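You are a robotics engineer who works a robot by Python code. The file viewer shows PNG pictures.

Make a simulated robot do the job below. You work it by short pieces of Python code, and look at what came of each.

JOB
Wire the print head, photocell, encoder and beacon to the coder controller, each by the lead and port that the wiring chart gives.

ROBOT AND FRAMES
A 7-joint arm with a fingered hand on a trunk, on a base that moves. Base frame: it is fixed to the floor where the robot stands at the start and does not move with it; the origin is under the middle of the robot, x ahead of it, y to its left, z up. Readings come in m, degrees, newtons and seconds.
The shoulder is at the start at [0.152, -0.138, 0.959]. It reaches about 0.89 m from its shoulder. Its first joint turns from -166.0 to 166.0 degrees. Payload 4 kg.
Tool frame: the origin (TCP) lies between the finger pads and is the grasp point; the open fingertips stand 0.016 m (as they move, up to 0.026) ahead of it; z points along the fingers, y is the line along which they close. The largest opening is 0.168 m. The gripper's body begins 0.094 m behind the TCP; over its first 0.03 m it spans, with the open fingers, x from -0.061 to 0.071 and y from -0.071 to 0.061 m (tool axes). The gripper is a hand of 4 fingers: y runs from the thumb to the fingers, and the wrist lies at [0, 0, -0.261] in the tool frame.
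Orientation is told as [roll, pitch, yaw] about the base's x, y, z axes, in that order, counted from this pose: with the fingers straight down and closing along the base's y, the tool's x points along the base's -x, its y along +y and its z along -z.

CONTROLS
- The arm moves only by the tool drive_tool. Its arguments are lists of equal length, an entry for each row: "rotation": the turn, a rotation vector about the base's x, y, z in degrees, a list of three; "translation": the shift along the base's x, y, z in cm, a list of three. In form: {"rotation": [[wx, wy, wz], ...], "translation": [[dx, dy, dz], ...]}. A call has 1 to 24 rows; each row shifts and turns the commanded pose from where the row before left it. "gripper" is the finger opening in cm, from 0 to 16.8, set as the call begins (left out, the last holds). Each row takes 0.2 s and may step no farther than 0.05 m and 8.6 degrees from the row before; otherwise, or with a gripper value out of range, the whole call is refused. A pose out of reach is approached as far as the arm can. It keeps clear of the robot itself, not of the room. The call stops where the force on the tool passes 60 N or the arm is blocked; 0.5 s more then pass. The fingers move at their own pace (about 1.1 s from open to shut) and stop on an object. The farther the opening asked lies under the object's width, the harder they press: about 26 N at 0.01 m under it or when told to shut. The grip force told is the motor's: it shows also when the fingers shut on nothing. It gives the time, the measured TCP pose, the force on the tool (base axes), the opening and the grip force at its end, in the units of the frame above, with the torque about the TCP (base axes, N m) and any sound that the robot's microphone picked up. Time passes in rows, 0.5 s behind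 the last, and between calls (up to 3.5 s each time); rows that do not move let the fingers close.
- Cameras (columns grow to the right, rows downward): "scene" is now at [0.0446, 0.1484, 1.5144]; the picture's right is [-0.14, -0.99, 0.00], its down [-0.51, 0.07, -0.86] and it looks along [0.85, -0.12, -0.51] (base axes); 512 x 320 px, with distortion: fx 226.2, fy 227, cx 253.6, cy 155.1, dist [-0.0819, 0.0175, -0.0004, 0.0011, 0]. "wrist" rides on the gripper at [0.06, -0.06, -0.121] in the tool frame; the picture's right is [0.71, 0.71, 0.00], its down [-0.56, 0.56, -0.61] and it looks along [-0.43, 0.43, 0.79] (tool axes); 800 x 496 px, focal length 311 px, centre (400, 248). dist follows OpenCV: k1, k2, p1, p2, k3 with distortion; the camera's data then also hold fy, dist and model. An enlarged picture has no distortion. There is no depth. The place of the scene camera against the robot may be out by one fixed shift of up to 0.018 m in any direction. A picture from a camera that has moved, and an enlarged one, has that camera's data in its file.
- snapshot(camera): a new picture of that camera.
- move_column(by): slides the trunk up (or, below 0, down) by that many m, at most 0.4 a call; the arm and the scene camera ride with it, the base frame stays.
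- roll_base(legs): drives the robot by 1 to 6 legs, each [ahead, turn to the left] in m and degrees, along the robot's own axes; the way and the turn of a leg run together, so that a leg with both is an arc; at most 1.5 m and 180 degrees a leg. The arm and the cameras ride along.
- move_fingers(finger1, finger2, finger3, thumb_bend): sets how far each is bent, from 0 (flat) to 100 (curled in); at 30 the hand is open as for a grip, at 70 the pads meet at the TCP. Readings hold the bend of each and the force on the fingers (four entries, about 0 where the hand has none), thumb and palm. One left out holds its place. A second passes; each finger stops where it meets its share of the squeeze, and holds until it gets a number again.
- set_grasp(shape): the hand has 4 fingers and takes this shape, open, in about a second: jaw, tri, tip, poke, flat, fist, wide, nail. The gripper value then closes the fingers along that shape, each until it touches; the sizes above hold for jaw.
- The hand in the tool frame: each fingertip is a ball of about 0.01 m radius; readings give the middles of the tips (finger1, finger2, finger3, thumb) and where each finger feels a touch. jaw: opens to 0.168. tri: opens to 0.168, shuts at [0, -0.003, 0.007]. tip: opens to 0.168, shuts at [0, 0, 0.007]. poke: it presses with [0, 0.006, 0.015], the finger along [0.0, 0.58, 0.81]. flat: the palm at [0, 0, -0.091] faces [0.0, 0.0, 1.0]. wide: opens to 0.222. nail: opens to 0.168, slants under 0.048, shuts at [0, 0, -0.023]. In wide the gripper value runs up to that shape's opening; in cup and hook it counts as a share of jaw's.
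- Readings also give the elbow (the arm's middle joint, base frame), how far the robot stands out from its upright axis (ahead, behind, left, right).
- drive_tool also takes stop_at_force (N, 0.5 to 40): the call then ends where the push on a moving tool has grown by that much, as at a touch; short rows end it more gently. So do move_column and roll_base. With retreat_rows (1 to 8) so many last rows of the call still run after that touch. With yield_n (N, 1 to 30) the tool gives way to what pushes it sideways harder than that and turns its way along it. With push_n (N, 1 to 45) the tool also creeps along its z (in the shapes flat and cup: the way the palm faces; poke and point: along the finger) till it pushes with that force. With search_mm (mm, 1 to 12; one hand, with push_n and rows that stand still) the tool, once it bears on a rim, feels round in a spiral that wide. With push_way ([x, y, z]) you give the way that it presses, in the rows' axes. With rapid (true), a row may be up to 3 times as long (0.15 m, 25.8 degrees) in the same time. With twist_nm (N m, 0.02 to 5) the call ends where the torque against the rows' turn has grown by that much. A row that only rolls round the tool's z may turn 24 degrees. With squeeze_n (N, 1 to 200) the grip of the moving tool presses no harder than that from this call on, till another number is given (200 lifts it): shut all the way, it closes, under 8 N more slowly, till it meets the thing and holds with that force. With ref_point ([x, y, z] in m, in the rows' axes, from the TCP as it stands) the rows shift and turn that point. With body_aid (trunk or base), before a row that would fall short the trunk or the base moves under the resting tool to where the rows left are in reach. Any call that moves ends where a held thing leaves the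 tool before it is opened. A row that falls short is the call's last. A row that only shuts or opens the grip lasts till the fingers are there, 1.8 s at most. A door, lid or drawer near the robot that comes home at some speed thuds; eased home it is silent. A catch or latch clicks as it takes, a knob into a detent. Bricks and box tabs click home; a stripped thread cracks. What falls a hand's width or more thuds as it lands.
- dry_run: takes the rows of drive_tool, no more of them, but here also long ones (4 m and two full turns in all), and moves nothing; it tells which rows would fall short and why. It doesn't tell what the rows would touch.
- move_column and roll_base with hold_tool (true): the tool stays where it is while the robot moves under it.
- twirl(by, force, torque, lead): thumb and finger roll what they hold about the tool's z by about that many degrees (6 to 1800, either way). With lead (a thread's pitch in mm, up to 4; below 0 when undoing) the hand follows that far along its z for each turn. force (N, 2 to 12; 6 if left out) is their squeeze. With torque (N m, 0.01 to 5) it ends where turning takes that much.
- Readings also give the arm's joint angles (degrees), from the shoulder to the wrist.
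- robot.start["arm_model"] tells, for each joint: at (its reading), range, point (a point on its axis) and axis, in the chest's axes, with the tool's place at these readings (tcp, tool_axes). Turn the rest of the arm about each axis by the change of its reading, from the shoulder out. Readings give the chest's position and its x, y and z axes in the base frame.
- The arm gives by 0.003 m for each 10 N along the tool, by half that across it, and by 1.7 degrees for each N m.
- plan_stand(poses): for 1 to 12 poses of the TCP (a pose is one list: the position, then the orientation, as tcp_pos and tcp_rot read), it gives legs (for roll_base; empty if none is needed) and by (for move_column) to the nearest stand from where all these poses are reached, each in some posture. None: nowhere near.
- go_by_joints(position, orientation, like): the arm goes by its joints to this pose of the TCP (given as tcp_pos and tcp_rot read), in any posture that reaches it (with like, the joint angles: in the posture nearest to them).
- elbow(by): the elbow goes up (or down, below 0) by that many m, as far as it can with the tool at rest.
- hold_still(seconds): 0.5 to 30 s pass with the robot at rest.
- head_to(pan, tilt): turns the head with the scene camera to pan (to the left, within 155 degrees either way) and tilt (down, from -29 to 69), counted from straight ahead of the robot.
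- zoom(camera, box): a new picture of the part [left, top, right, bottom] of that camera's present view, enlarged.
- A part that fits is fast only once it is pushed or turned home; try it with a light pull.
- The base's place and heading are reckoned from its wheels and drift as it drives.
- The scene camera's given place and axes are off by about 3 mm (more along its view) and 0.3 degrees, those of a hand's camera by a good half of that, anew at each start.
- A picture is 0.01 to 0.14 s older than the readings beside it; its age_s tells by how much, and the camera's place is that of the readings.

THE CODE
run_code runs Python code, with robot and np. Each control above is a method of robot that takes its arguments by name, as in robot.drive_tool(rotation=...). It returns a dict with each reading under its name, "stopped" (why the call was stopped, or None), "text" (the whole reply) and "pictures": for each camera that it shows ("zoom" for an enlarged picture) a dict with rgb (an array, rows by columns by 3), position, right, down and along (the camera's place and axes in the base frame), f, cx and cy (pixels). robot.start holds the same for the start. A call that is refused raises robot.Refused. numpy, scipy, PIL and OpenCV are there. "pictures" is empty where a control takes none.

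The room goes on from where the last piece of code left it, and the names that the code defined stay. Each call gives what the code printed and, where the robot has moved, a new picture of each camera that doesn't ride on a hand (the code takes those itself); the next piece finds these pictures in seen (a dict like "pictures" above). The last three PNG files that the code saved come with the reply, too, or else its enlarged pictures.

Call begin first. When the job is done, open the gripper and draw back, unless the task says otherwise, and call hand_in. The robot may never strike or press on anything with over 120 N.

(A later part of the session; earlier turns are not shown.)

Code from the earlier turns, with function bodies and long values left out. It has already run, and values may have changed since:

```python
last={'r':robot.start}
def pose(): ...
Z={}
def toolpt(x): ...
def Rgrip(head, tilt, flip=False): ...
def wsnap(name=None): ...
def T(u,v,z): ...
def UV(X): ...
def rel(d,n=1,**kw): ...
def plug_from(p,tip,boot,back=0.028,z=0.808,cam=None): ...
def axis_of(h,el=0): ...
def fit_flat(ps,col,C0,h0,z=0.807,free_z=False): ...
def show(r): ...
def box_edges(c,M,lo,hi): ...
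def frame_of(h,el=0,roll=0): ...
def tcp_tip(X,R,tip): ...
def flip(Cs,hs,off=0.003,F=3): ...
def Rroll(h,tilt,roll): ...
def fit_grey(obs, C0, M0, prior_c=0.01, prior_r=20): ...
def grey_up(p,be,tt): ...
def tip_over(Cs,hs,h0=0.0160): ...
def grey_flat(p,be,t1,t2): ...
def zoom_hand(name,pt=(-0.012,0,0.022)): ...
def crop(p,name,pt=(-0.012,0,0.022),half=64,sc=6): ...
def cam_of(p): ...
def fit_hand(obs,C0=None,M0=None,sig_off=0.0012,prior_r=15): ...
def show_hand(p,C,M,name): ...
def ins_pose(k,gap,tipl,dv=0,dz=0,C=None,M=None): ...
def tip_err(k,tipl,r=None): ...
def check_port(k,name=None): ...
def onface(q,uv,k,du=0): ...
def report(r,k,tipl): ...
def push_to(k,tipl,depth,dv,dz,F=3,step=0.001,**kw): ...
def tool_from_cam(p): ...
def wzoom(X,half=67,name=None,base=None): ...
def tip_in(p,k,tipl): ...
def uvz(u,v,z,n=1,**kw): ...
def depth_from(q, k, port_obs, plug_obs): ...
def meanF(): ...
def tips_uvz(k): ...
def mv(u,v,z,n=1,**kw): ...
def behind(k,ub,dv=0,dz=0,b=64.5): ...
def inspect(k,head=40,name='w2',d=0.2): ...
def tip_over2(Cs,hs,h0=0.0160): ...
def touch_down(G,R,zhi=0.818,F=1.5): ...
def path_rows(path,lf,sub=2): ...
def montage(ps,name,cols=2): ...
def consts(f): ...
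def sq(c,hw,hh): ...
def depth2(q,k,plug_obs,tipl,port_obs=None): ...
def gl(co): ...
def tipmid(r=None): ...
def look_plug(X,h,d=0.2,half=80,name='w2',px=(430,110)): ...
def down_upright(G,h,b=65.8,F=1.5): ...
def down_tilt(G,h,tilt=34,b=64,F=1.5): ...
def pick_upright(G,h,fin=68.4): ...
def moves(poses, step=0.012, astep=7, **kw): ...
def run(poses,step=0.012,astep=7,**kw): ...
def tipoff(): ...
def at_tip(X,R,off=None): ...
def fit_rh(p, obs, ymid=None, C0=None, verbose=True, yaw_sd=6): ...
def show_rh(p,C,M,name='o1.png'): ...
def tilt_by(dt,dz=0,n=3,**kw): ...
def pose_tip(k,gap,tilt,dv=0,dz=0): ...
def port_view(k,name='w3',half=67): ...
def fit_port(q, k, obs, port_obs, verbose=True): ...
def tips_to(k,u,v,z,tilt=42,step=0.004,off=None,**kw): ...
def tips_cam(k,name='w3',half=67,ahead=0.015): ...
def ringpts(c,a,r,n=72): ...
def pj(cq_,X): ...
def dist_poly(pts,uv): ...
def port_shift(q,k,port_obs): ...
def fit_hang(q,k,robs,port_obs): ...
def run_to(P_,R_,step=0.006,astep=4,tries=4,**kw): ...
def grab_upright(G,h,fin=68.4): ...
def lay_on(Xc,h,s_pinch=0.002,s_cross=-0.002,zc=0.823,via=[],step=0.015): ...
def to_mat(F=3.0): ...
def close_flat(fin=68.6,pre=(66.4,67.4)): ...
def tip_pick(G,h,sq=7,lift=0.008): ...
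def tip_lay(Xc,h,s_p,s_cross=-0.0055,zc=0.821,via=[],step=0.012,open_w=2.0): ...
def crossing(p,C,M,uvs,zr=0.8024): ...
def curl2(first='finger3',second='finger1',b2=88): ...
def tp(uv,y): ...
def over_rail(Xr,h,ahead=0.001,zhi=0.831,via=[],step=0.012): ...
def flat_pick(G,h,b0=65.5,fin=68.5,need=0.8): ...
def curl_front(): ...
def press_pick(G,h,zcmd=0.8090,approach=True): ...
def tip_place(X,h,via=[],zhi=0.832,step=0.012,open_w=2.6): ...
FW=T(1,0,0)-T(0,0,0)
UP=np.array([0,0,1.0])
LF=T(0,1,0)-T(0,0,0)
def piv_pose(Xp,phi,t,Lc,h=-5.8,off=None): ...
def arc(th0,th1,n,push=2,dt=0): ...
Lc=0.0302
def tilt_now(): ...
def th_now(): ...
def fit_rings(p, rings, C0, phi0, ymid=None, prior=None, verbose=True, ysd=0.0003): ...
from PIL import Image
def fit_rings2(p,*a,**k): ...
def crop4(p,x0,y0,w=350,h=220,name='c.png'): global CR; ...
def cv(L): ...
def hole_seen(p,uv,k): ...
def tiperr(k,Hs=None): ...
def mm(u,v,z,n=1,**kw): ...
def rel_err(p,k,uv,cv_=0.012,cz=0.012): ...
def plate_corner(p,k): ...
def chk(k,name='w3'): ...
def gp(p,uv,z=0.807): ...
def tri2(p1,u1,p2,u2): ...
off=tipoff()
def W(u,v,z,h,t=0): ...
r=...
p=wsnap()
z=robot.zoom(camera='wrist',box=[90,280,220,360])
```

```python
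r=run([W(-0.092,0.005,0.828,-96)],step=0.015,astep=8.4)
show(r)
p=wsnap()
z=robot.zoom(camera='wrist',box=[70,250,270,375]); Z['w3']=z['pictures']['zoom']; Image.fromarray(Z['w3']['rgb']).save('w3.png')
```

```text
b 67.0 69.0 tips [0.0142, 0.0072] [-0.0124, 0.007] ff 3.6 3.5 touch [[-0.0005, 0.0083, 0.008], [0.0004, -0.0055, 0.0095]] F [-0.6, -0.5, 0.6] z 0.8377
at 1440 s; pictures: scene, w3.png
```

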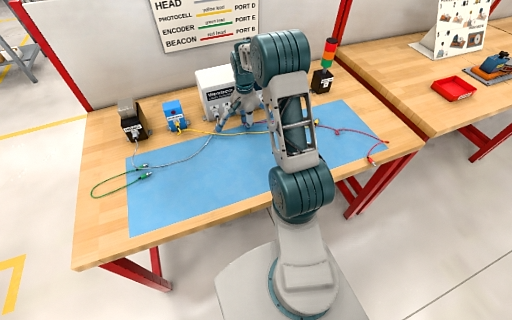

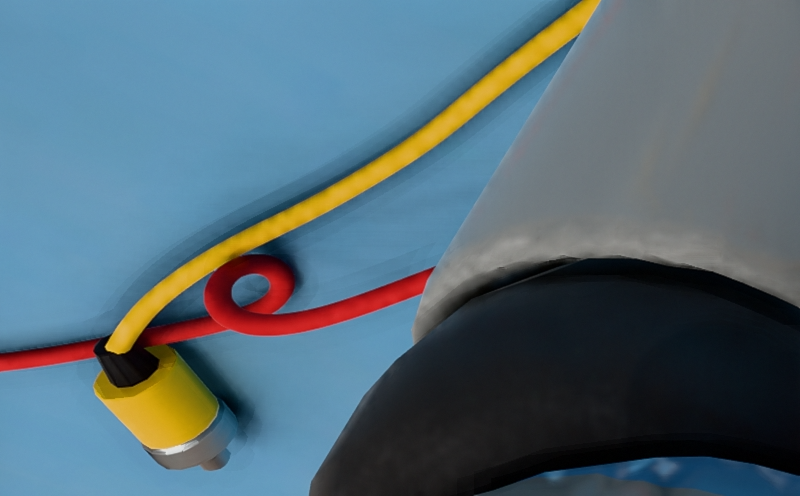

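```python
r=run([W(-0.10,0.015,0.822,-96)],step=0.008,astep=8.4)
r=rel([0,0,-0.012],8,stop_at_force=2.5); show(r); print(UV(tipmid()))
r=robot.drive_tool(rotation=[[0,0,0]]*4,translation=[[0,0,0]]*4,gripper=2.4,squeeze_n=10); last['r']=r
print(r['bend'])
r=rel([0,0,0.05],3)
Z['w2']=wzoom(T(-0.10,0.015,0.807),130,'w2')
r=run([W(-0.16,-0.05,0.93,-96),W(-0.2,-0.25,0.95,-50)],step=0.04,astep=8.4)
look_plug(T(-0.15,-0.28,0.807),-40,0.21,110,'w3')
```

```text
t 1443.7 pos [0.8146, -0.1343, 0.8183] rot [-0.1, 0.0, -96.0] F [-0.8, -0.5, 1.1] M [0.02, 0.03, 0.03] w 0.0075 gf 3.7 stop stopped in row 8: the force on the tool changed by as much as was asked; the commanded pose now lies on the row's line, as far along as the tool got
 b 67.0 69.0 tips [0.0142, 0.0072] [-0.0124, 0.007] ff 4.0 3.9 touch [[0.0004, 0.0081, 0.0087], [0.0007, -0.0046, 0.0081]] F [-0.8, -0.5, 1.1] z 0.8183
[-0.10117084  0.01559344  0.81119844]
[5.0, 64.0, 5.0, 64.0]
t 1446.3 pos [0.8144, -0.1362, 0.8687] rot [-0.1, -0.1, -96.0] F [0.0, -0.1, -0.3] M [0.0, 0.0, 0.01] w 0.0243 gf 0.0 stop None
at 1451 s; pictures: scene, w2.png, w1.png, w3.png
```

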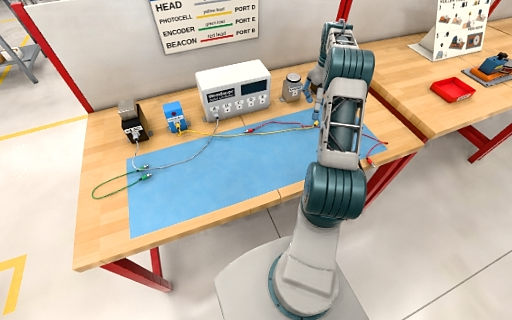

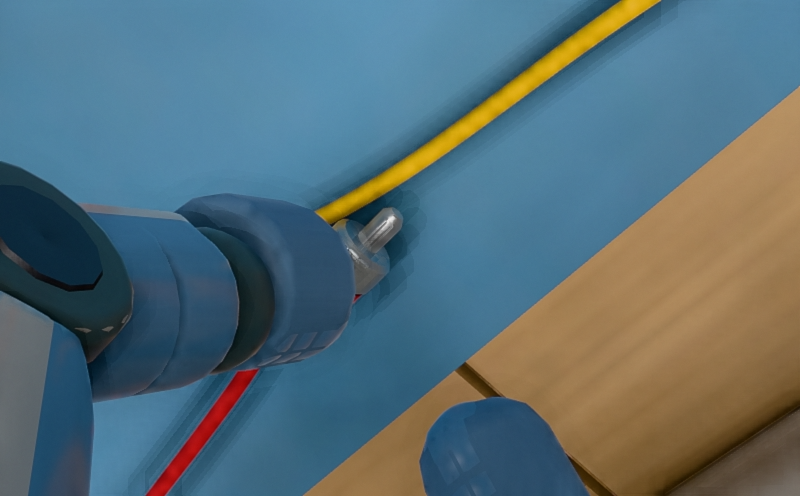

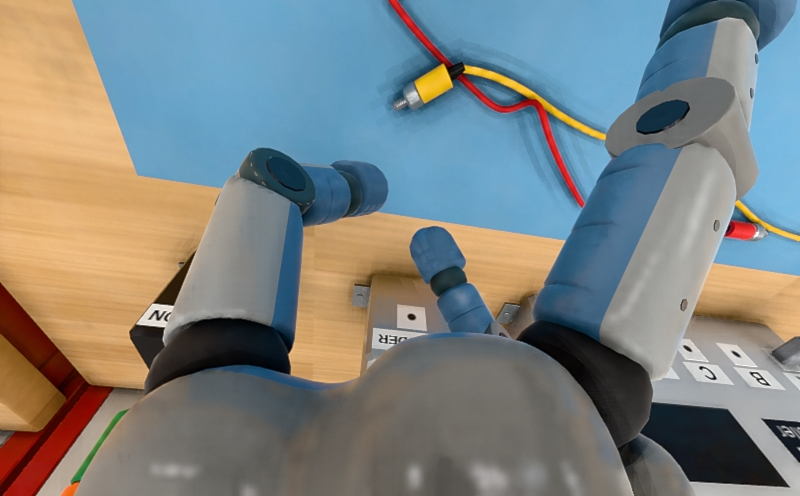

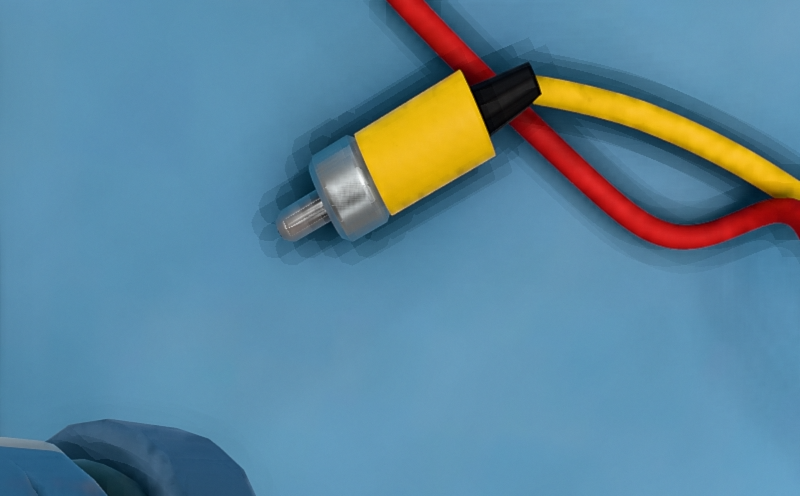

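```python
Cy,hy=plug_from(Z['w3'],(279,231),(535,79))
o=fit_flat([Z['w3']],'y',Cy,hy); print(o)
ax=axis_of(hy) if 1 else None; print(ax)
for uv in [(407,0),(470,66),(530,125),(600,190)]:
    X=gp(Z['w3'],uv,0.8024); print(uv,np.round(UV(X),4),'s %.1f lat %.1f'%((X-Cy)@ax*1e3,np.cross(ax,X-Cy)[2]*1e3))
```

```text
len 0.0469 grip [ 0.723  -0.4207  0.808 ] uv [-0.165 -0.278  0.808] head -56.3
fit [ 0.7234 -0.421   0.807 ] -56.4 rms mm 0.6
(array([ 0.72342137, -0.4209961 ,  0.80699995]), np.float64(-56.42320824249991))
[ 0.55484065 -0.83195664  0.        ]
(407, 0) [-0.183  -0.2858  0.8024] s -5.9 lat -18.7
(470, 66) [-0.176  -0.2736  0.8024] s -10.9 lat -5.6
(530, 125) [-0.1696 -0.2615  0.8024] s -16.2 lat 7.1
(600, 190) [-0.1621 -0.2465  0.8024] s -23.0 lat 22.3
at 1451 s; pictures: none, as the robot has not moved
```

```python
Cy,hy=o; ax=axis_of(hy)
P,R=pose()
Rh=Rgrip(hy,0)
r=run([(np.r_[(Cy+ax*0.0065)[:2],0.87],Rh)],step=0.02,astep=7,gripper=2.5,squeeze_n=10)
ok=tip_pick(Cy+ax*0.0065,hy,3.5,0.008)
print(ok,last['r']['bend'],last['r']['gripper_width'])
if ok:
    r=rel(ax*0.032,4)
    r=rel([0,0,-0.010],7,stop_at_force=2.5); show(r); print(UV(tipmid()))
    r=robot.drive_tool(rotation=[[0,0,0]]*4,translation=[[0,0,0]]*4,gripper=2.4,squeeze_n=10); last['r']=r
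    r=rel([0,0,0.012],2)
    r=rel(-ax*0.013,2)
Z['w2']=wzoom(tipmid()-UP*0.015,110,'w2')
```

```text
t 1453.9 pos [0.7305, -0.4278, 0.8221] rot [-0.1, -0.1, -56.3] F [0.9, -0.7, 1.5] M [-0.03, -0.02, -0.01] w 0.0254 gf 0.1 stop None
t 1455.6 pos [0.7285, -0.4273, 0.818] rot [0.1, -0.1, -56.3] F [-0.1, 0.7, 0.9] M [0.01, 0.0, -0.02] w 0.0261 gf 0.0 stop stopped in row 6: the force on the tool changed by as much as was asked; the commanded pose now lies on the row's line, as far along as the tool got
tips [ 0.7284 -0.4279  0.812 ] err [2.  0.3]
 b 68.0 68.0 tips [0.0137, 0.0073] [-0.0134, 0.0075] ff 6.6 4.5 touch [[-0.0019, 0.0094, 0.0113], [-0.0019, -0.0071, 0.0083]] F [0.0, 0.2, 2.9] z 0.8182
[ 0.72870226 -0.42742954  0.81079935]
t 1458.8 pos [0.7296, -0.4282, 0.8258] rot [-0.2, 0.4, -56.3] F [-1.4, -0.1, -0.4] M [0.01, 0.0, -0.01] w 0.0084 gf 3.5 stop None
 b 68.0 68.0 tips [0.0137, 0.0073] [-0.0134, 0.0075] ff 3.9 3.9 touch [[-0.0003, 0.0065, 0.0082], [-0.0009, -0.0065, 0.0077]] F [-1.4, -0.1, -0.4] z 0.8258
True [18.0, 68.0, 18.0, 68.0] 0.0084
t 1460.0 pos [0.748, -0.4537, 0.8246] rot [-0.4, 0.5, -56.2] F [0.5, -0.1, -1.2] M [0.01, 0.0, 0.01] w 0.0083 gf 3.3 stop None
t 1462.0 pos [0.7449, -0.4539, 0.8179] rot [-0.2, 0.3, -56.2] F [-0.1, 0.2, 0.2] M [0.04, 0.01, 0.01] w 0.0083 gf 3.2 stop stopped in row 7: the force on the tool changed by as much as was asked; the commanded pose now lies on the row's line, as far along as the tool got
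 b 68.0 68.0 tips [0.0137, 0.0073] [-0.0134, 0.0075] ff 4.4 4.1 touch [[-0.002, 0.0073, 0.0088], [-0.0006, -0.0066, 0.0081]] F [-0.1, 0.2, 0.2] z 0.8179
[-0.13956825 -0.30927396  0.81049936]
t 1464.6 pos [0.746, -0.4525, 0.8312] rot [-0.2, 0.3, -56.2] F [0.0, -0.2, 1.1] M [0.02, 0.01, 0.0] w 0.0235 gf 0.0 stop None
t 1465.3 pos [0.7372, -0.4429, 0.8307] rot [-0.2, 0.3, -56.3] F [-0.5, -1.0, -0.5] M [0.04, 0.02, -0.02] w 0.0235 gf 0.1 stop None
at 1465 s; pictures: scene, w2.png
```

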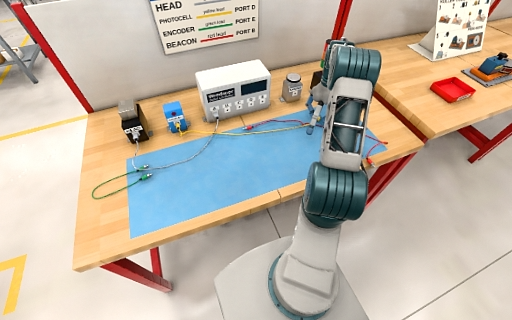

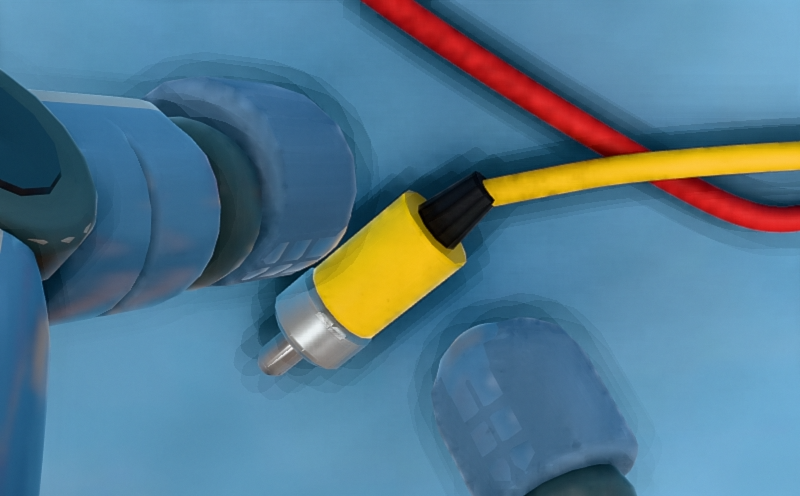

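```python
Cy,hy=plug_from(Z['w2'],(265,369),(485,190))
Cy,hy=fit_flat([Z['w2']],'y',Cy,hy); ax=axis_of(hy)
ra,rb_=gp(Z['w2'],(380,0),0.8024),gp(Z['w2'],(600,140),0.8024)
dr=(ra-rb_)/np.linalg.norm(ra-rb_); hrail=np.degrees(np.arctan2(dr[1],dr[0])); print(UV(ra),UV(rb_),hrail)
p=wsnap()
```

```text
len 0.0471 grip [ 0.7431 -0.4454  0.808 ] uv [-0.142 -0.301  0.808] head -57.9
fit [ 0.7435 -0.4457  0.807 ] -56.9 rms mm 0.52
[-0.18086927 -0.29852913  0.8024    ] [-0.15756138 -0.26874297  0.8024    ] -133.74344618028394
at 1465 s; pictures: none, as the robot has not moved
```

```python
ok=tip_pick(Cy-ax*0.0068,hy,4,0.008)
print(ok,last['r']['bend'],last['r']['gripper_width'])
if ok:
    Xr=ra-dr*0.004
    over_rail(Xr,hrail+35)
Z['w2']=wzoom(tipmid()-UP*0.004,80,'w2')
```

```text
t 1467.0 pos [0.7399, -0.441, 0.8255] rot [0.0, -0.1, -56.8] F [-0.1, 0.4, 0.2] M [-0.01, -0.03, 0.0] w 0.0235 gf 0.1 stop None
t 1469.2 pos [0.7409, -0.4382, 0.8177] rot [0.0, -0.1, -56.8] F [-0.2, 0.6, 1.5] M [-0.02, 0.05, -0.01] w 0.0236 gf 0.1 stop stopped in row 8: the force on the tool changed by as much as was asked; the commanded pose now lies on the row's line, as far along as the tool got
tips [ 0.7405 -0.438   0.8113] err [-1.3  1.7]
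 b 68.0 69.0 tips [0.0138, 0.0069] [-0.0137, 0.0075] ff 5.3 6.6 touch [[0.0001, 0.0078, 0.0088], [0.0, -0.0071, 0.011]] F [-0.8, 0.0, 2.1] z 0.8181
[ 0.74073085 -0.43860865  0.81090027]
t 1472.0 pos [0.7408, -0.44, 0.8247] rot [0.0, 0.0, -56.7] F [-0.4, 0.4, -0.2] M [0.0, -0.01, 0.0] w 0.0061 gf 4.2 stop None
 b 68.0 69.0 tips [0.0138, 0.0069] [-0.0137, 0.0075] ff 4.4 4.4 touch [[-0.0002, 0.0074, 0.0093], [0.0001, -0.0059, 0.0101]] F [-0.4, 0.4, -0.2] z 0.8247
True [19.0, 68.0, 19.0, 69.0] 0.0061
 b 68.0 69.0 tips [0.0138, 0.0069] [-0.0137, 0.0075] ff 4.3 4.3 touch [[-0.0002, 0.0073, 0.009], [-0.0004, -0.0046, 0.01]] F [-0.3, 0.4, -0.6] z 0.8269
tips [ 0.7094 -0.437   0.8197] aim [ 0.7076 -0.4371  0.8024]
at 1474 s; pictures: scene, w2.png
```

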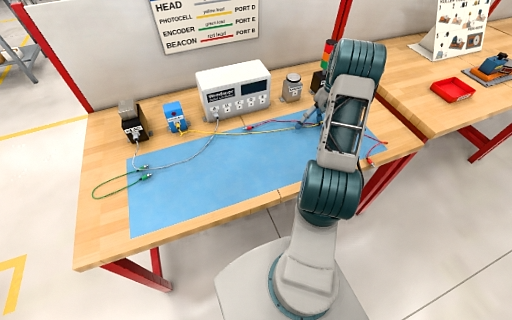

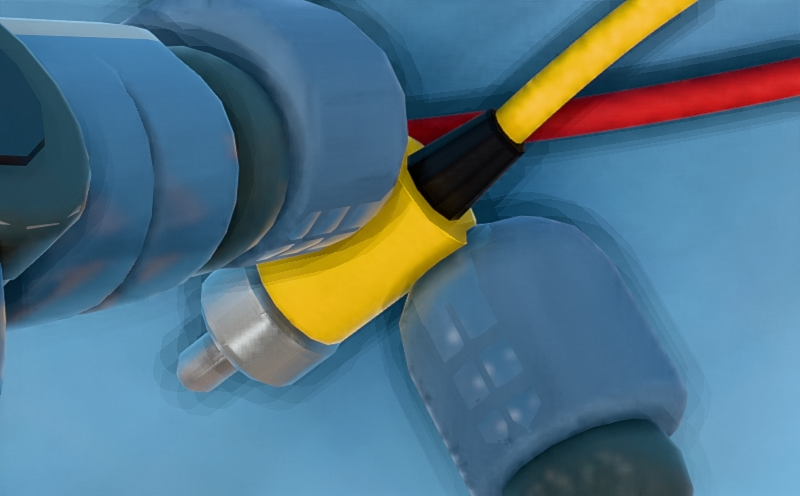

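```python
C_,M_=fit_rh(Z['w2'],[((197,371),0.0245),((510,132),-0.020)],yaw_sd=3)
s,n,a=crossing(Z['w2'],C_,M_,[(430,131),(700,94)])
sp=(tipoff()-C_)@M_[:,0]
print(s,sp,n,a)
```

```text
res [ 0.2  0.  -0.1  0.  -0.3 -0.9  0.4] C [-0.0048 -0.0004  0.0087] rel pitch 0.1 yaw -2.6 pinch at -4.7 mm, tips above axis 1.5 mm
crossing at s=-7.1 mm, angle 33
-0.007069857654266624 -0.004673108446994987 [ 0.71253242 -0.70163919  0.        ] [-0.19666239 -0.98046435  0.00368353]
at 1474 s; pictures: none, as the robot has not moved
```

```python
def deepen(d,a,back=0.0015):
    tm=tipmid()
    r=rel([d[0],d[1],0.8160-tm[2]],2)
    r=robot.drive_tool(rotation=[[0,0,0]]*2,translation=[[0,0,0]]*2,squeeze_n=1.0); last['r']=r
    for i in range(4):
        tm=tipmid(r); dz=0.8116-tm[2]
        if dz>-0.0004: break
        b=-a*back/2 if i<2 else np.zeros(3)
        r=rel([b[0],b[1],max(dz-0.0005,-0.0035)],5,squeeze_n=1.0,stop_at_force=8)
        show(r); print(tipmid(r))
        if r['force'][2]>7: break
    r=robot.drive_tool(rotation=[[0,0,0]]*3,translation=[[0,0,0]]*3,squeeze_n=6); last['r']=r
    r=rel([0,0,0.015],5); show(r)
    Z['w3']=wzoom(tipmid(),67,'w3')
d=n*((s-(sp+0.0005))*(a@n))
deepen(d,a)
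```

```text
t 1475.1 pos [0.7071, -0.4356, 0.8232] rot [0.1, -0.3, -98.8] F [-0.5, 0.0, 0.0] M [-0.01, -0.03, 0.0] w 0.0061 gf 4.7 stop None
t 1477.3 pos [0.7069, -0.4361, 0.8221] rot [0.1, -0.4, -98.7] F [-0.5, -0.7, 5.7] M [-0.04, -0.02, 0.03] w 0.007 gf 0.7 stop None
 b 68.0 68.0 tips [0.0141, 0.0072] [-0.0137, 0.0075] ff 3.5 4.5 touch [[0.0002, 0.0071, 0.0106], [-0.0001, -0.0058, 0.0106]] F [-0.5, -0.7, 5.7] z 0.8221
[ 0.70710262 -0.43618291  0.81475054]
t 1478.8 pos [0.708, -0.435, 0.8179] rot [0.1, -0.3, -98.7] F [-0.3, -1.1, 4.3] M [0.0, -0.03, -0.01] w 0.0075 gf 0.9 stop None
 b 67.0 68.0 tips [0.0147, 0.007] [-0.0142, 0.0071] ff 5.4 3.5 touch [[0.0015, 0.0113, 0.012], [0.0011, -0.0067, 0.0095]] F [-0.3, -1.1, 4.3] z 0.8179
[ 0.70822345 -0.43527386  0.81085159]
t 1481.8 pos [0.7066, -0.4347, 0.8298] rot [0.0, -0.4, -98.8] F [-0.5, 0.0, -0.4] M [0.02, 0.01, -0.01] w 0.007 gf 6.0 stop None
 b 68.0 69.0 tips [0.0137, 0.0073] [-0.0129, 0.0073] ff 6.4 6.2 touch [[0.0001, 0.0073, 0.007], [0.001, -0.007, 0.0081]] F [-0.5, 0.0, -0.4] z 0.8298
at 1483 s; pictures: scene, w3.png
```

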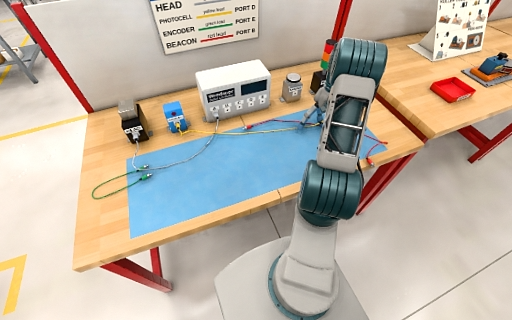

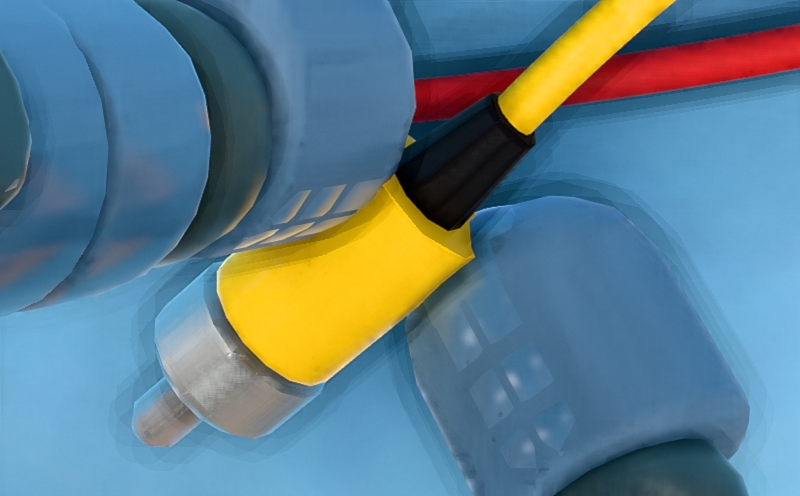

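```python
C_,M_=fit_rh(Z['w3'],[((155,422),0.0245),((516,114),-0.020)],yaw_sd=3)
off=tipoff()
r=run([W(-0.19,-0.285,0.88,-98),W(-0.25,-0.12,0.90,-50),W(-0.26,0.10,0.91,-5.8),W(-0.20,0.23,0.91,-5.8,8),W(-0.115,0.243,0.905,-5.8,15)],step=0.035,astep=8,squeeze_n=8)
show(r)
for i in range(4):
    r=robot.move_fingers(finger3=0); last['r']=r
    if r['bend'][2]<4: break
print(r['bend'],r['fingertips'],r['grip_force'],r['touch'])
Z['w4']=wzoom(tipmid(),67,'w4')
r=robot.head_to(pan=-5,tilt=52); last['r']=r
```

```text
res [ 0.1  0.  -0.   0.  -0.2 -0.4  0.3] C [-0.0075  0.0001  0.008 ] rel pitch -3.9 yaw -1.2 pinch at -7.6 mm, tips above axis 1.2 mm
 b 68.0 69.0 tips [0.0137, 0.0073] [-0.0129, 0.0073] ff 8.3 8.3 touch [[0.0004, 0.0066, 0.0069], [-0.0002, -0.0071, 0.008]] F [0.2, -0.3, -0.9] z 0.9119
[27.0, 68.0, 0.0, 69.0] [[0.0971, 0.0001, 0.0045], [0.0, 0.0137, 0.0073], [-0.1264, 0.0, -0.0136], [0.0003, -0.0129, 0.0073]] 8.1 [None, [-0.0005, 0.0075, 0.0071], None, [0.0, -0.0063, 0.0069]]
at 1492 s; pictures: scene, w4.png
```

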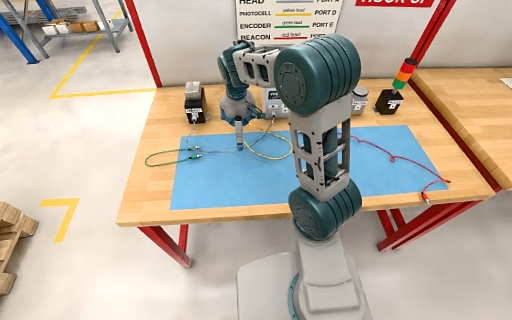

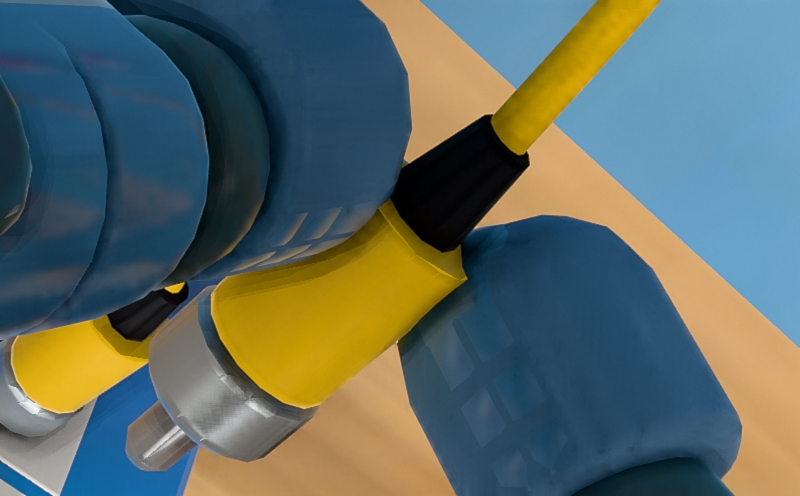

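```python
C_,M_=fit_rh(Z['w4'],[((149,445),0.0245),((507,135),-0.020)],yaw_sd=3)
def pivot1(C_,M_,v=0.243,zp=0.896):
    global Lc
    off=tipoff()
    phi=np.degrees(np.arctan2(M_[2,0],-M_[0,0]))
    Lc=0.0245-(off-C_)@M_[:,0]
    Xp=T(-0.009,v,zp)
    r=run([piv_pose(Xp+UP*0.012,phi,15,Lc,off=off),piv_pose(Xp,phi,4,Lc,off=off)],step=0.015,astep=5)
    print(UV(tipmid()),UV(toolpt(np.array(r['fingertips'][2]))),r['force'])
    r=rel(FW*0.010,14,stop_at_force=2); print(UV(tipmid()))
    r=robot.drive_tool(rotation=[[0,0,0]]*3,translation=[[0,0,0]]*3,push_n=2.2,push_way=FW.tolist()); last['r']=r
    print(UV(tipmid()), r.get('mean force'))
    r=arc(phi-4,36,14,push=2.2)
    show(r); print(UV(tipmid()), r['stopped'],tilt_now(),th_now())
    Z['w4']=wzoom(tipmid(),67,'w4')
pivot1(C_,M_)
```

```text
res [ 0.1  0.  -0.   0.  -0.2 -0.3  0.3] C [-0.0077  0.0001  0.0081] rel pitch -4.0 yaw -0.9 pinch at -7.8 mm, tips above axis 1.4 mm
[-0.03897713  0.24192538  0.89350932] [0.08559439 0.24112701 0.92405718] [0.0, -0.1, 0.7]
t 1495.9 pos [0.9041, 0.0846, 0.8996] rot [-0.1, -3.9, -6.0] F [-0.9, 0.8, -1.3] M [0.01, -0.03, -0.03] w 0.0833 gf 8.1 stop stopped in row 9: the force on the tool changed by as much as was asked; the commanded pose now lies on the row's line, as far along as the tool got
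[-0.03439313  0.24269031  0.89230602]
[-0.0346878   0.24336768  0.89310485] [-1.53, 0.43, -0.24]
 b 68.0 69.0 tips [0.0137, 0.0073] [-0.0129, 0.0073] ff 7.6 7.8 touch [[0.0009, 0.0063, 0.0076], [0.0007, -0.0073, 0.0081]] F [-1.6, -0.4, -0.5] z 0.9234
[-0.03126507  0.2423151   0.91610554] None 3.699977520950032 27.07205229956961
at 1500 s; pictures: scene, w4.png
```

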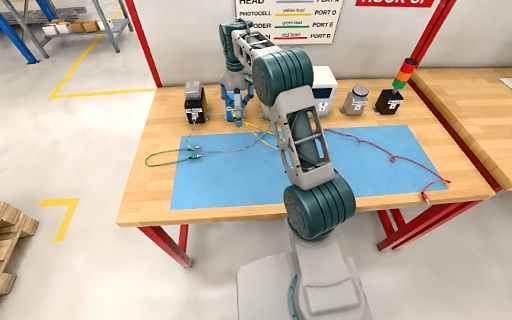

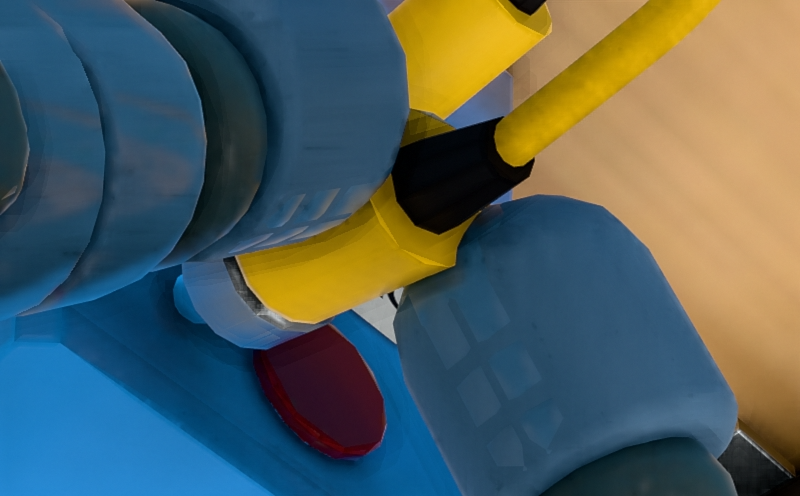

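```python
C_,M_=fit_rh(Z['w4'],[((196,296),0.0245),((510,147),-0.020)],yaw_sd=2)
print(UV(toolpt(C_+M_[:,0]*0.0245)))
Lc=0.0245-(tipoff()-C_)@M_[:,0]
r=arc(26,33,14,push=1.6,dt=32)
show(r); print(UV(tipmid()), r['stopped'],tilt_now(),th_now())
r=mm(-4,0,0,2)
Z['w4']=wzoom(tipmid(),67,'w4'); crop4(Z['w4'],250,90)
```

```text
res [ 0.   0.  -0.   0.  -0.2 -0.1  0.5] C [-0.0054  0.0003  0.0121] rel pitch 24.9 yaw -0.3 pinch at -7.0 mm, tips above axis 2.0 mm
[-0.00260911  0.24194059  0.90282202]
 b 72.0 69.0 tips [0.0067, 0.0041] [-0.0081, 0.0059] ff 0.0 0.0 touch [] F [-0.8, -0.2, 0.0] z 0.9238
[-0.0279017   0.2420145   0.91950426] stopped in row 14: the held thing left the tool; the commanded pose is now the measured one 33.1 36.31024969777362
F uvz [ 0.2 -0.6 -0.2] gf 0.1 ff [0.0, 0.1, 0.1, 0.1, 0.1, 0.1] None []
at 1504 s; pictures: scene, w4.png, c.png
```

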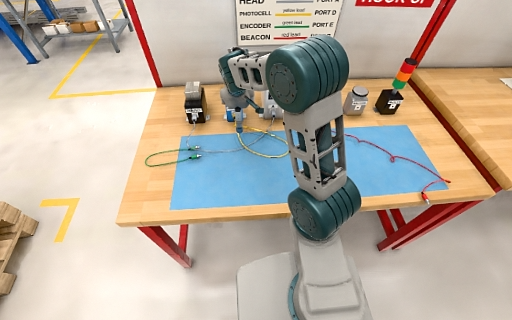

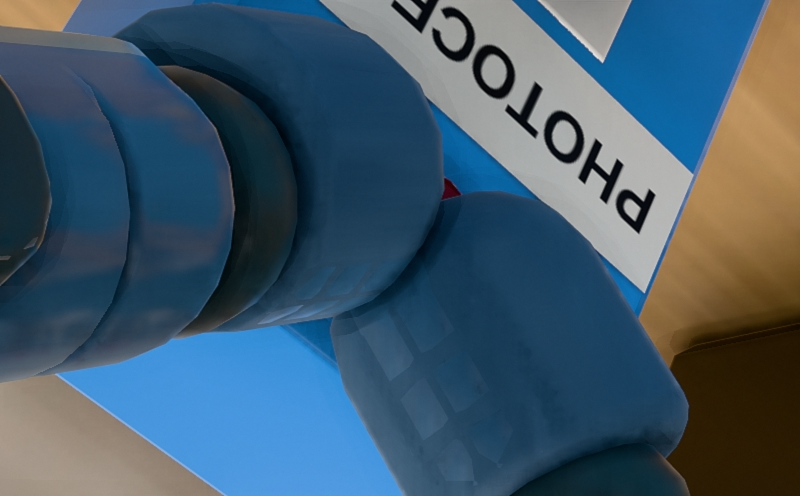

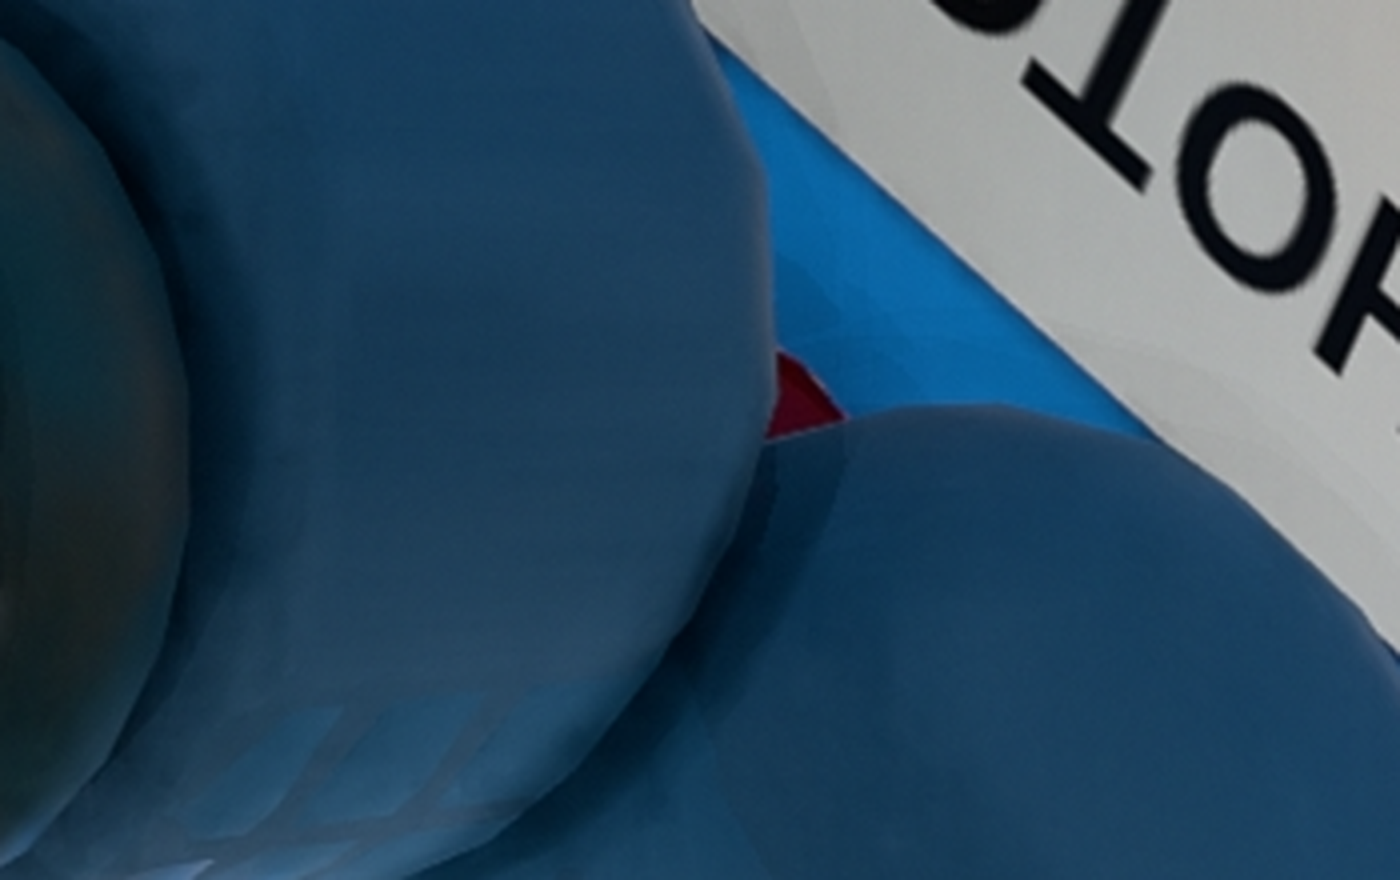

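```python
print([l for l in r['text'].split('\n') if 'heard' in l])
off=tipoff()
r=run([W(-0.10,0.243,0.95,-5.8,25),W(-0.16,0.24,0.98,-5.8,10)],step=0.03,astep=7)
r=robot.set_grasp(shape='jaw'); last['r']=r
p=wsnap(); Image.fromarray(p['rgb']).save('ws.png')
Z['w2']=wzoom(T(-0.06,0.24,0.82),130,'w2')
z=robot.zoom(camera='scene',box=[180,90,320,177]); Image.fromarray(z['pictures']['zoom']['rgb']).save('s1.png')
```

```text
[]
at 1507 s; pictures: scene, ws.png, w2.png, s1.png
```

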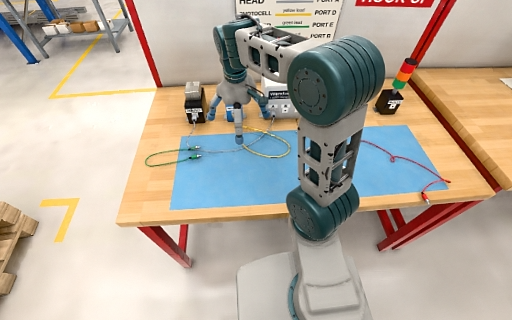

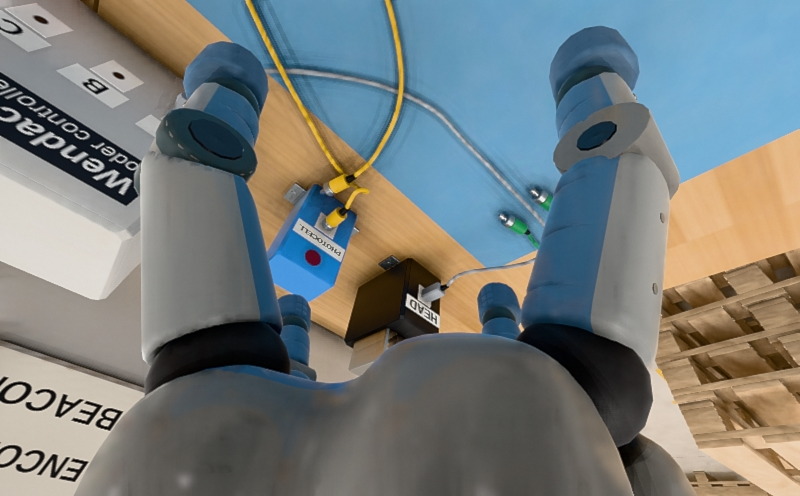

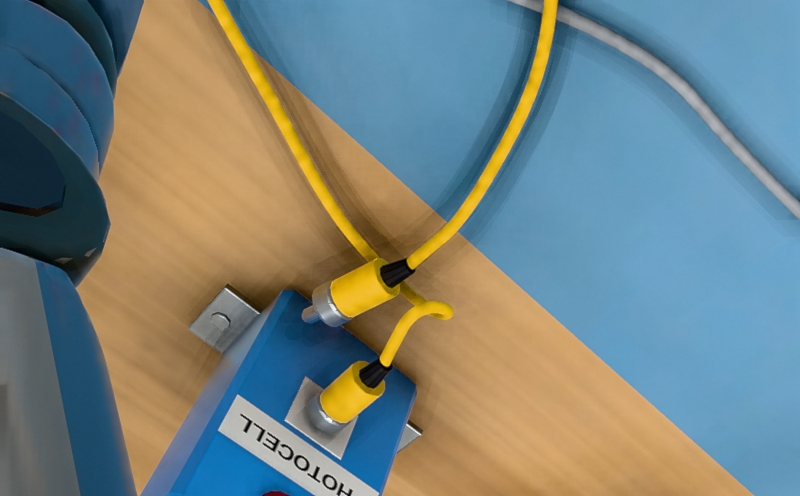

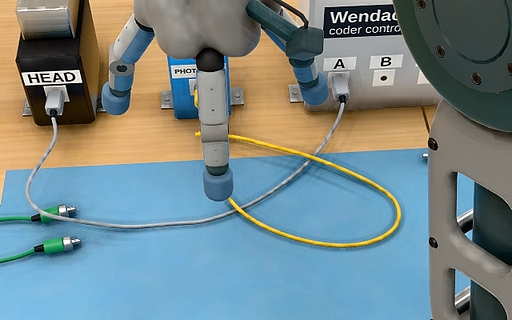

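```python
a_=Z['w2']; pa_=p
off=tipoff()
r=run([W(-0.20,0.27,0.98,-50,10)],step=0.03,astep=8)
r=robot.hold_still(seconds=0.5); last['r']=r
p=wsnap(); Image.fromarray(p['rgb']).save('ws.png')
Z['w3']=wzoom(T(-0.05,0.235,0.82),130,'w3')
```

```text
at 1509 s; pictures: scene, ws.png, w3.png
```

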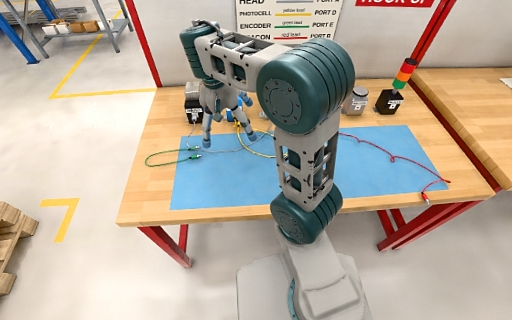

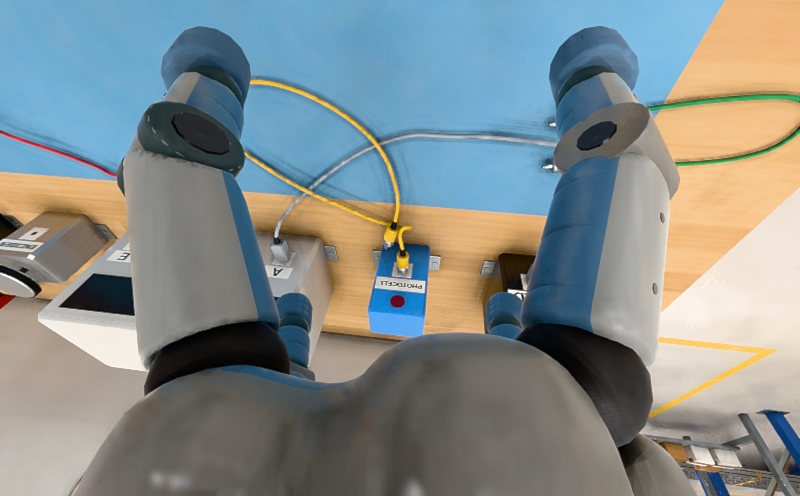

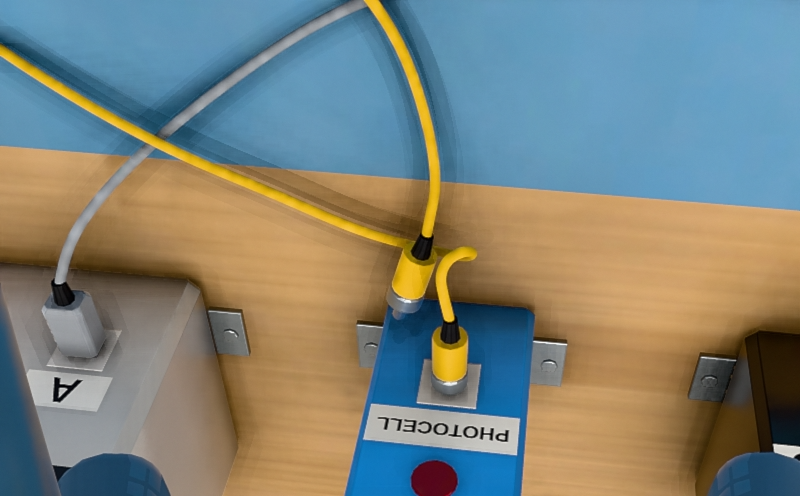

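```python
b_=Z['w3']
for nm,u1,u2 in [('pin',(309,315),(399,314)),('boot',(411,265),(425,237)),('P boot',(384,364),(450,321)),('cross grey',(548,10),(372,2)),('curl',(448,314),(472,254))]:
    X=tri2(a_,u1,b_,u2); print(nm,np.round(UV(X),4))
for uv in [(396,215),(396,190),(385,158),(372,138),(345,114),(310,96),(280,86),(255,82)]: print('y2 strand',uv,np.round(UV(gp(p,uv,0.803)),4))
for uv in [(380,223),(340,205),(300,188),(270,171),(248,156)]: print('P strand',uv,np.round(UV(gp(p,uv,0.806)),4))
for uv in [(300,198),(320,180),(350,158),(400,138),(450,136),(500,138),(550,143)]: print('grey',uv,np.round(UV(gp(p,uv,0.803)),4))
```

```text
pin [-0.0165  0.2358  0.8312]
boot [-0.0613  0.2471  0.8325]
P boot [-0.0389  0.2596  0.854 ]
cross grey [-0.1434  0.2262  0.8092]
curl [-0.0602  0.2658  0.8387]
y2 strand (396, 215) [-0.0471  0.2449  0.803 ]
y2 strand (396, 190) [-0.0852  0.2449  0.803 ]
y2 strand (385, 158) [-0.1261  0.2329  0.803 ]
y2 strand (372, 138) [-0.1481  0.2197  0.803 ]
y2 strand (345, 114) [-0.1714  0.1938  0.803 ]
y2 strand (310, 96) [-0.1868  0.1609  0.803 ]
y2 strand (280, 86) [-0.1945  0.1328  0.803 ]
y2 strand (255, 82) [-0.1969  0.1086  0.803 ]
P strand (380, 223) [-0.0339  0.2243  0.806 ]
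P strand (340, 205) [-0.058   0.1744  0.806 ]
P strand (300, 188) [-0.0791  0.1272  0.806 ]
P strand (270, 171) [-0.1001  0.0955  0.806 ]
P strand (248, 156) [-0.1179  0.0746  0.806 ]
grey (300, 198) [-0.0614  0.1221  0.803 ]
grey (320, 180) [-0.0909  0.1535  0.803 ]
grey (350, 158) [-0.123   0.1936  0.803 ]
grey (400, 138) [-0.1501  0.2492  0.803 ]
grey (450, 136) [-0.1557  0.2998  0.803 ]
grey (500, 138) [-0.157   0.3488  0.803 ]
grey (550, 143) [-0.1551  0.3974  0.803 ]
at 1509 s; pictures: none, as the robot has not moved
```

```python
r=robot.set_grasp(shape='tip'); last['r']=r
r=robot.drive_tool(rotation=[[0,0,0]]*6,translation=[[0,0,0]]*6,gripper=0,squeeze_n=10); last['r']=r
print(r['bend'],r['fingertips'])
off=tipoff()
r=run([W(-0.17,0.16,0.93,-96),W(-0.155,0.155,0.822,-96)],step=0.025,astep=8)
r=rel([0,0,-0.014],9,stop_at_force=2.5); print(UV(tipmid()),r['bend'])
r=rel([0,0,0.0008],1)
r=rel(-FW*0.075,8,stop_at_force=6); print(UV(tipmid()))
p=wsnap()
z=robot.zoom(camera='scene',box=[180,90,320,177]); Image.fromarray(z['pictures']['zoom']['rgb']).save('s1.png')
```

```text
[5.0, 68.0, 5.0, 70.0] [[0.124, -0.0003, -0.0135], [-0.0005, 0.0136, 0.0063], [-0.1238, 0.0003, -0.0121], [-0.0001, -0.0058, 0.0071]]
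t 1521.1 pos [0.7707, 0.0101, 0.8186] rot [-0.1, -0.2, -95.6] F [0.0, 0.9, 1.0] M [-0.02, 0.0, 0.02] w 0.0001 gf 10.3 stop stopped in row 7: the force on the tool changed by as much as was asked; the commanded pose now lies on the row's line, as far along as the tool got
[-0.15734533  0.15495448  0.81164508] [27.0, 70.0, 27.0, 70.0]
t 1521.8 pos [0.7719, 0.0101, 0.8185] rot [-0.1, -0.2, -95.6] F [1.4, 0.1, -0.6] M [0.03, 0.01, 0.01] w 0.0001 gf 10.3 stop None
t 1525.5 pos [0.696, 0.0186, 0.8189] rot [-0.1, 0.0, -95.6] F [0.5, -0.5, 0.4] M [-0.03, -0.03, 0.03] w 0.0001 gf 9.7 stop None
[-0.23252024  0.15601754  0.81194521]
at 1527 s; pictures: scene, s1.png
```

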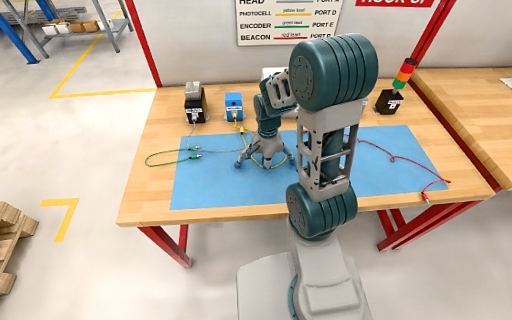

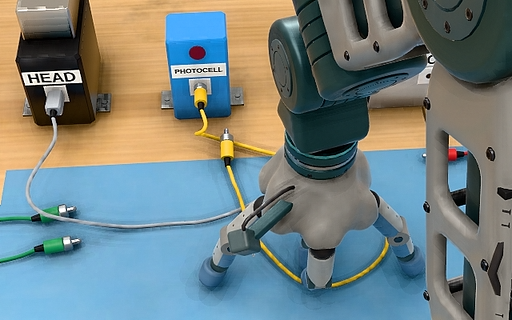

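```python
r=rel(-FW*0.09-LF*0.02,9,stop_at_force=6); print(UV(tipmid()))
p=wsnap()
z=robot.zoom(camera='scene',box=[180,100,320,187]); Image.fromarray(z['pictures']['zoom']['rgb']).save('s1.png')
```

```text
t 1533.0 pos [0.6046, 0.0051, 0.8185] rot [-0.2, 0.0, -95.6] F [0.2, -0.1, -0.3] M [0.03, -0.04, 0.02] w 0.0001 gf 9.5 stop None
[-0.32258511  0.13320567  0.81269201]
at 1534 s; pictures: scene, s1.png
```

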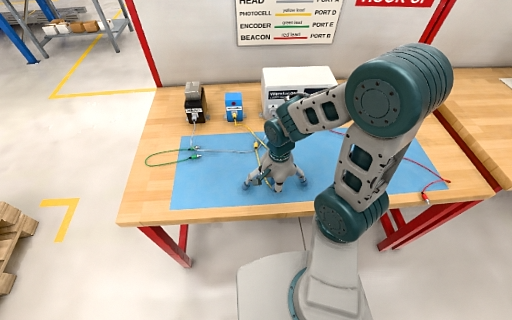

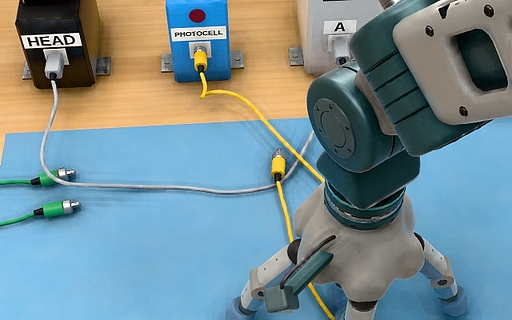

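```python
r=rel(-FW*0.035-LF*0.03,6,stop_at_force=4); print(UV(tipmid()))
r=rel(FW*0.012,1); r=rel([0,0,0.08],3)
off=tipoff()
r=run([W(-0.27,0.14,0.93,-40)],step=0.03,astep=8)
look_plug(T(-0.18,0.18,0.807),10,0.24,130,'w2')
z=robot.zoom(camera='scene',box=[180,100,320,187]); Image.fromarray(z['pictures']['zoom']['rgb']).save('s1.png')
```

```text
t 1538.5 pos [0.567, -0.0203, 0.8186] rot [-0.1, 0.0, -95.6] F [0.2, 0.3, 0.7] M [-0.01, 0.0, 0.03] w 0.0001 gf 10.5 stop None
[-0.3571173   0.10439746  0.81244538]
t 1539.4 pos [0.578, -0.0213, 0.818] rot [-0.1, -0.2, -95.5] F [-0.1, 0.5, 0.2] M [0.0, 0.01, 0.03] w 0.0001 gf 9.5 stop None
t 1540.7 pos [0.5774, -0.0197, 0.8977] rot [0.0, -0.1, -95.6] F [0.5, 0.0, 0.1] M [0.0, 0.01, 0.02] w 0.0001 gf 9.7 stop None
at 1545 s; pictures: scene, w1.png, w2.png, s1.png
```

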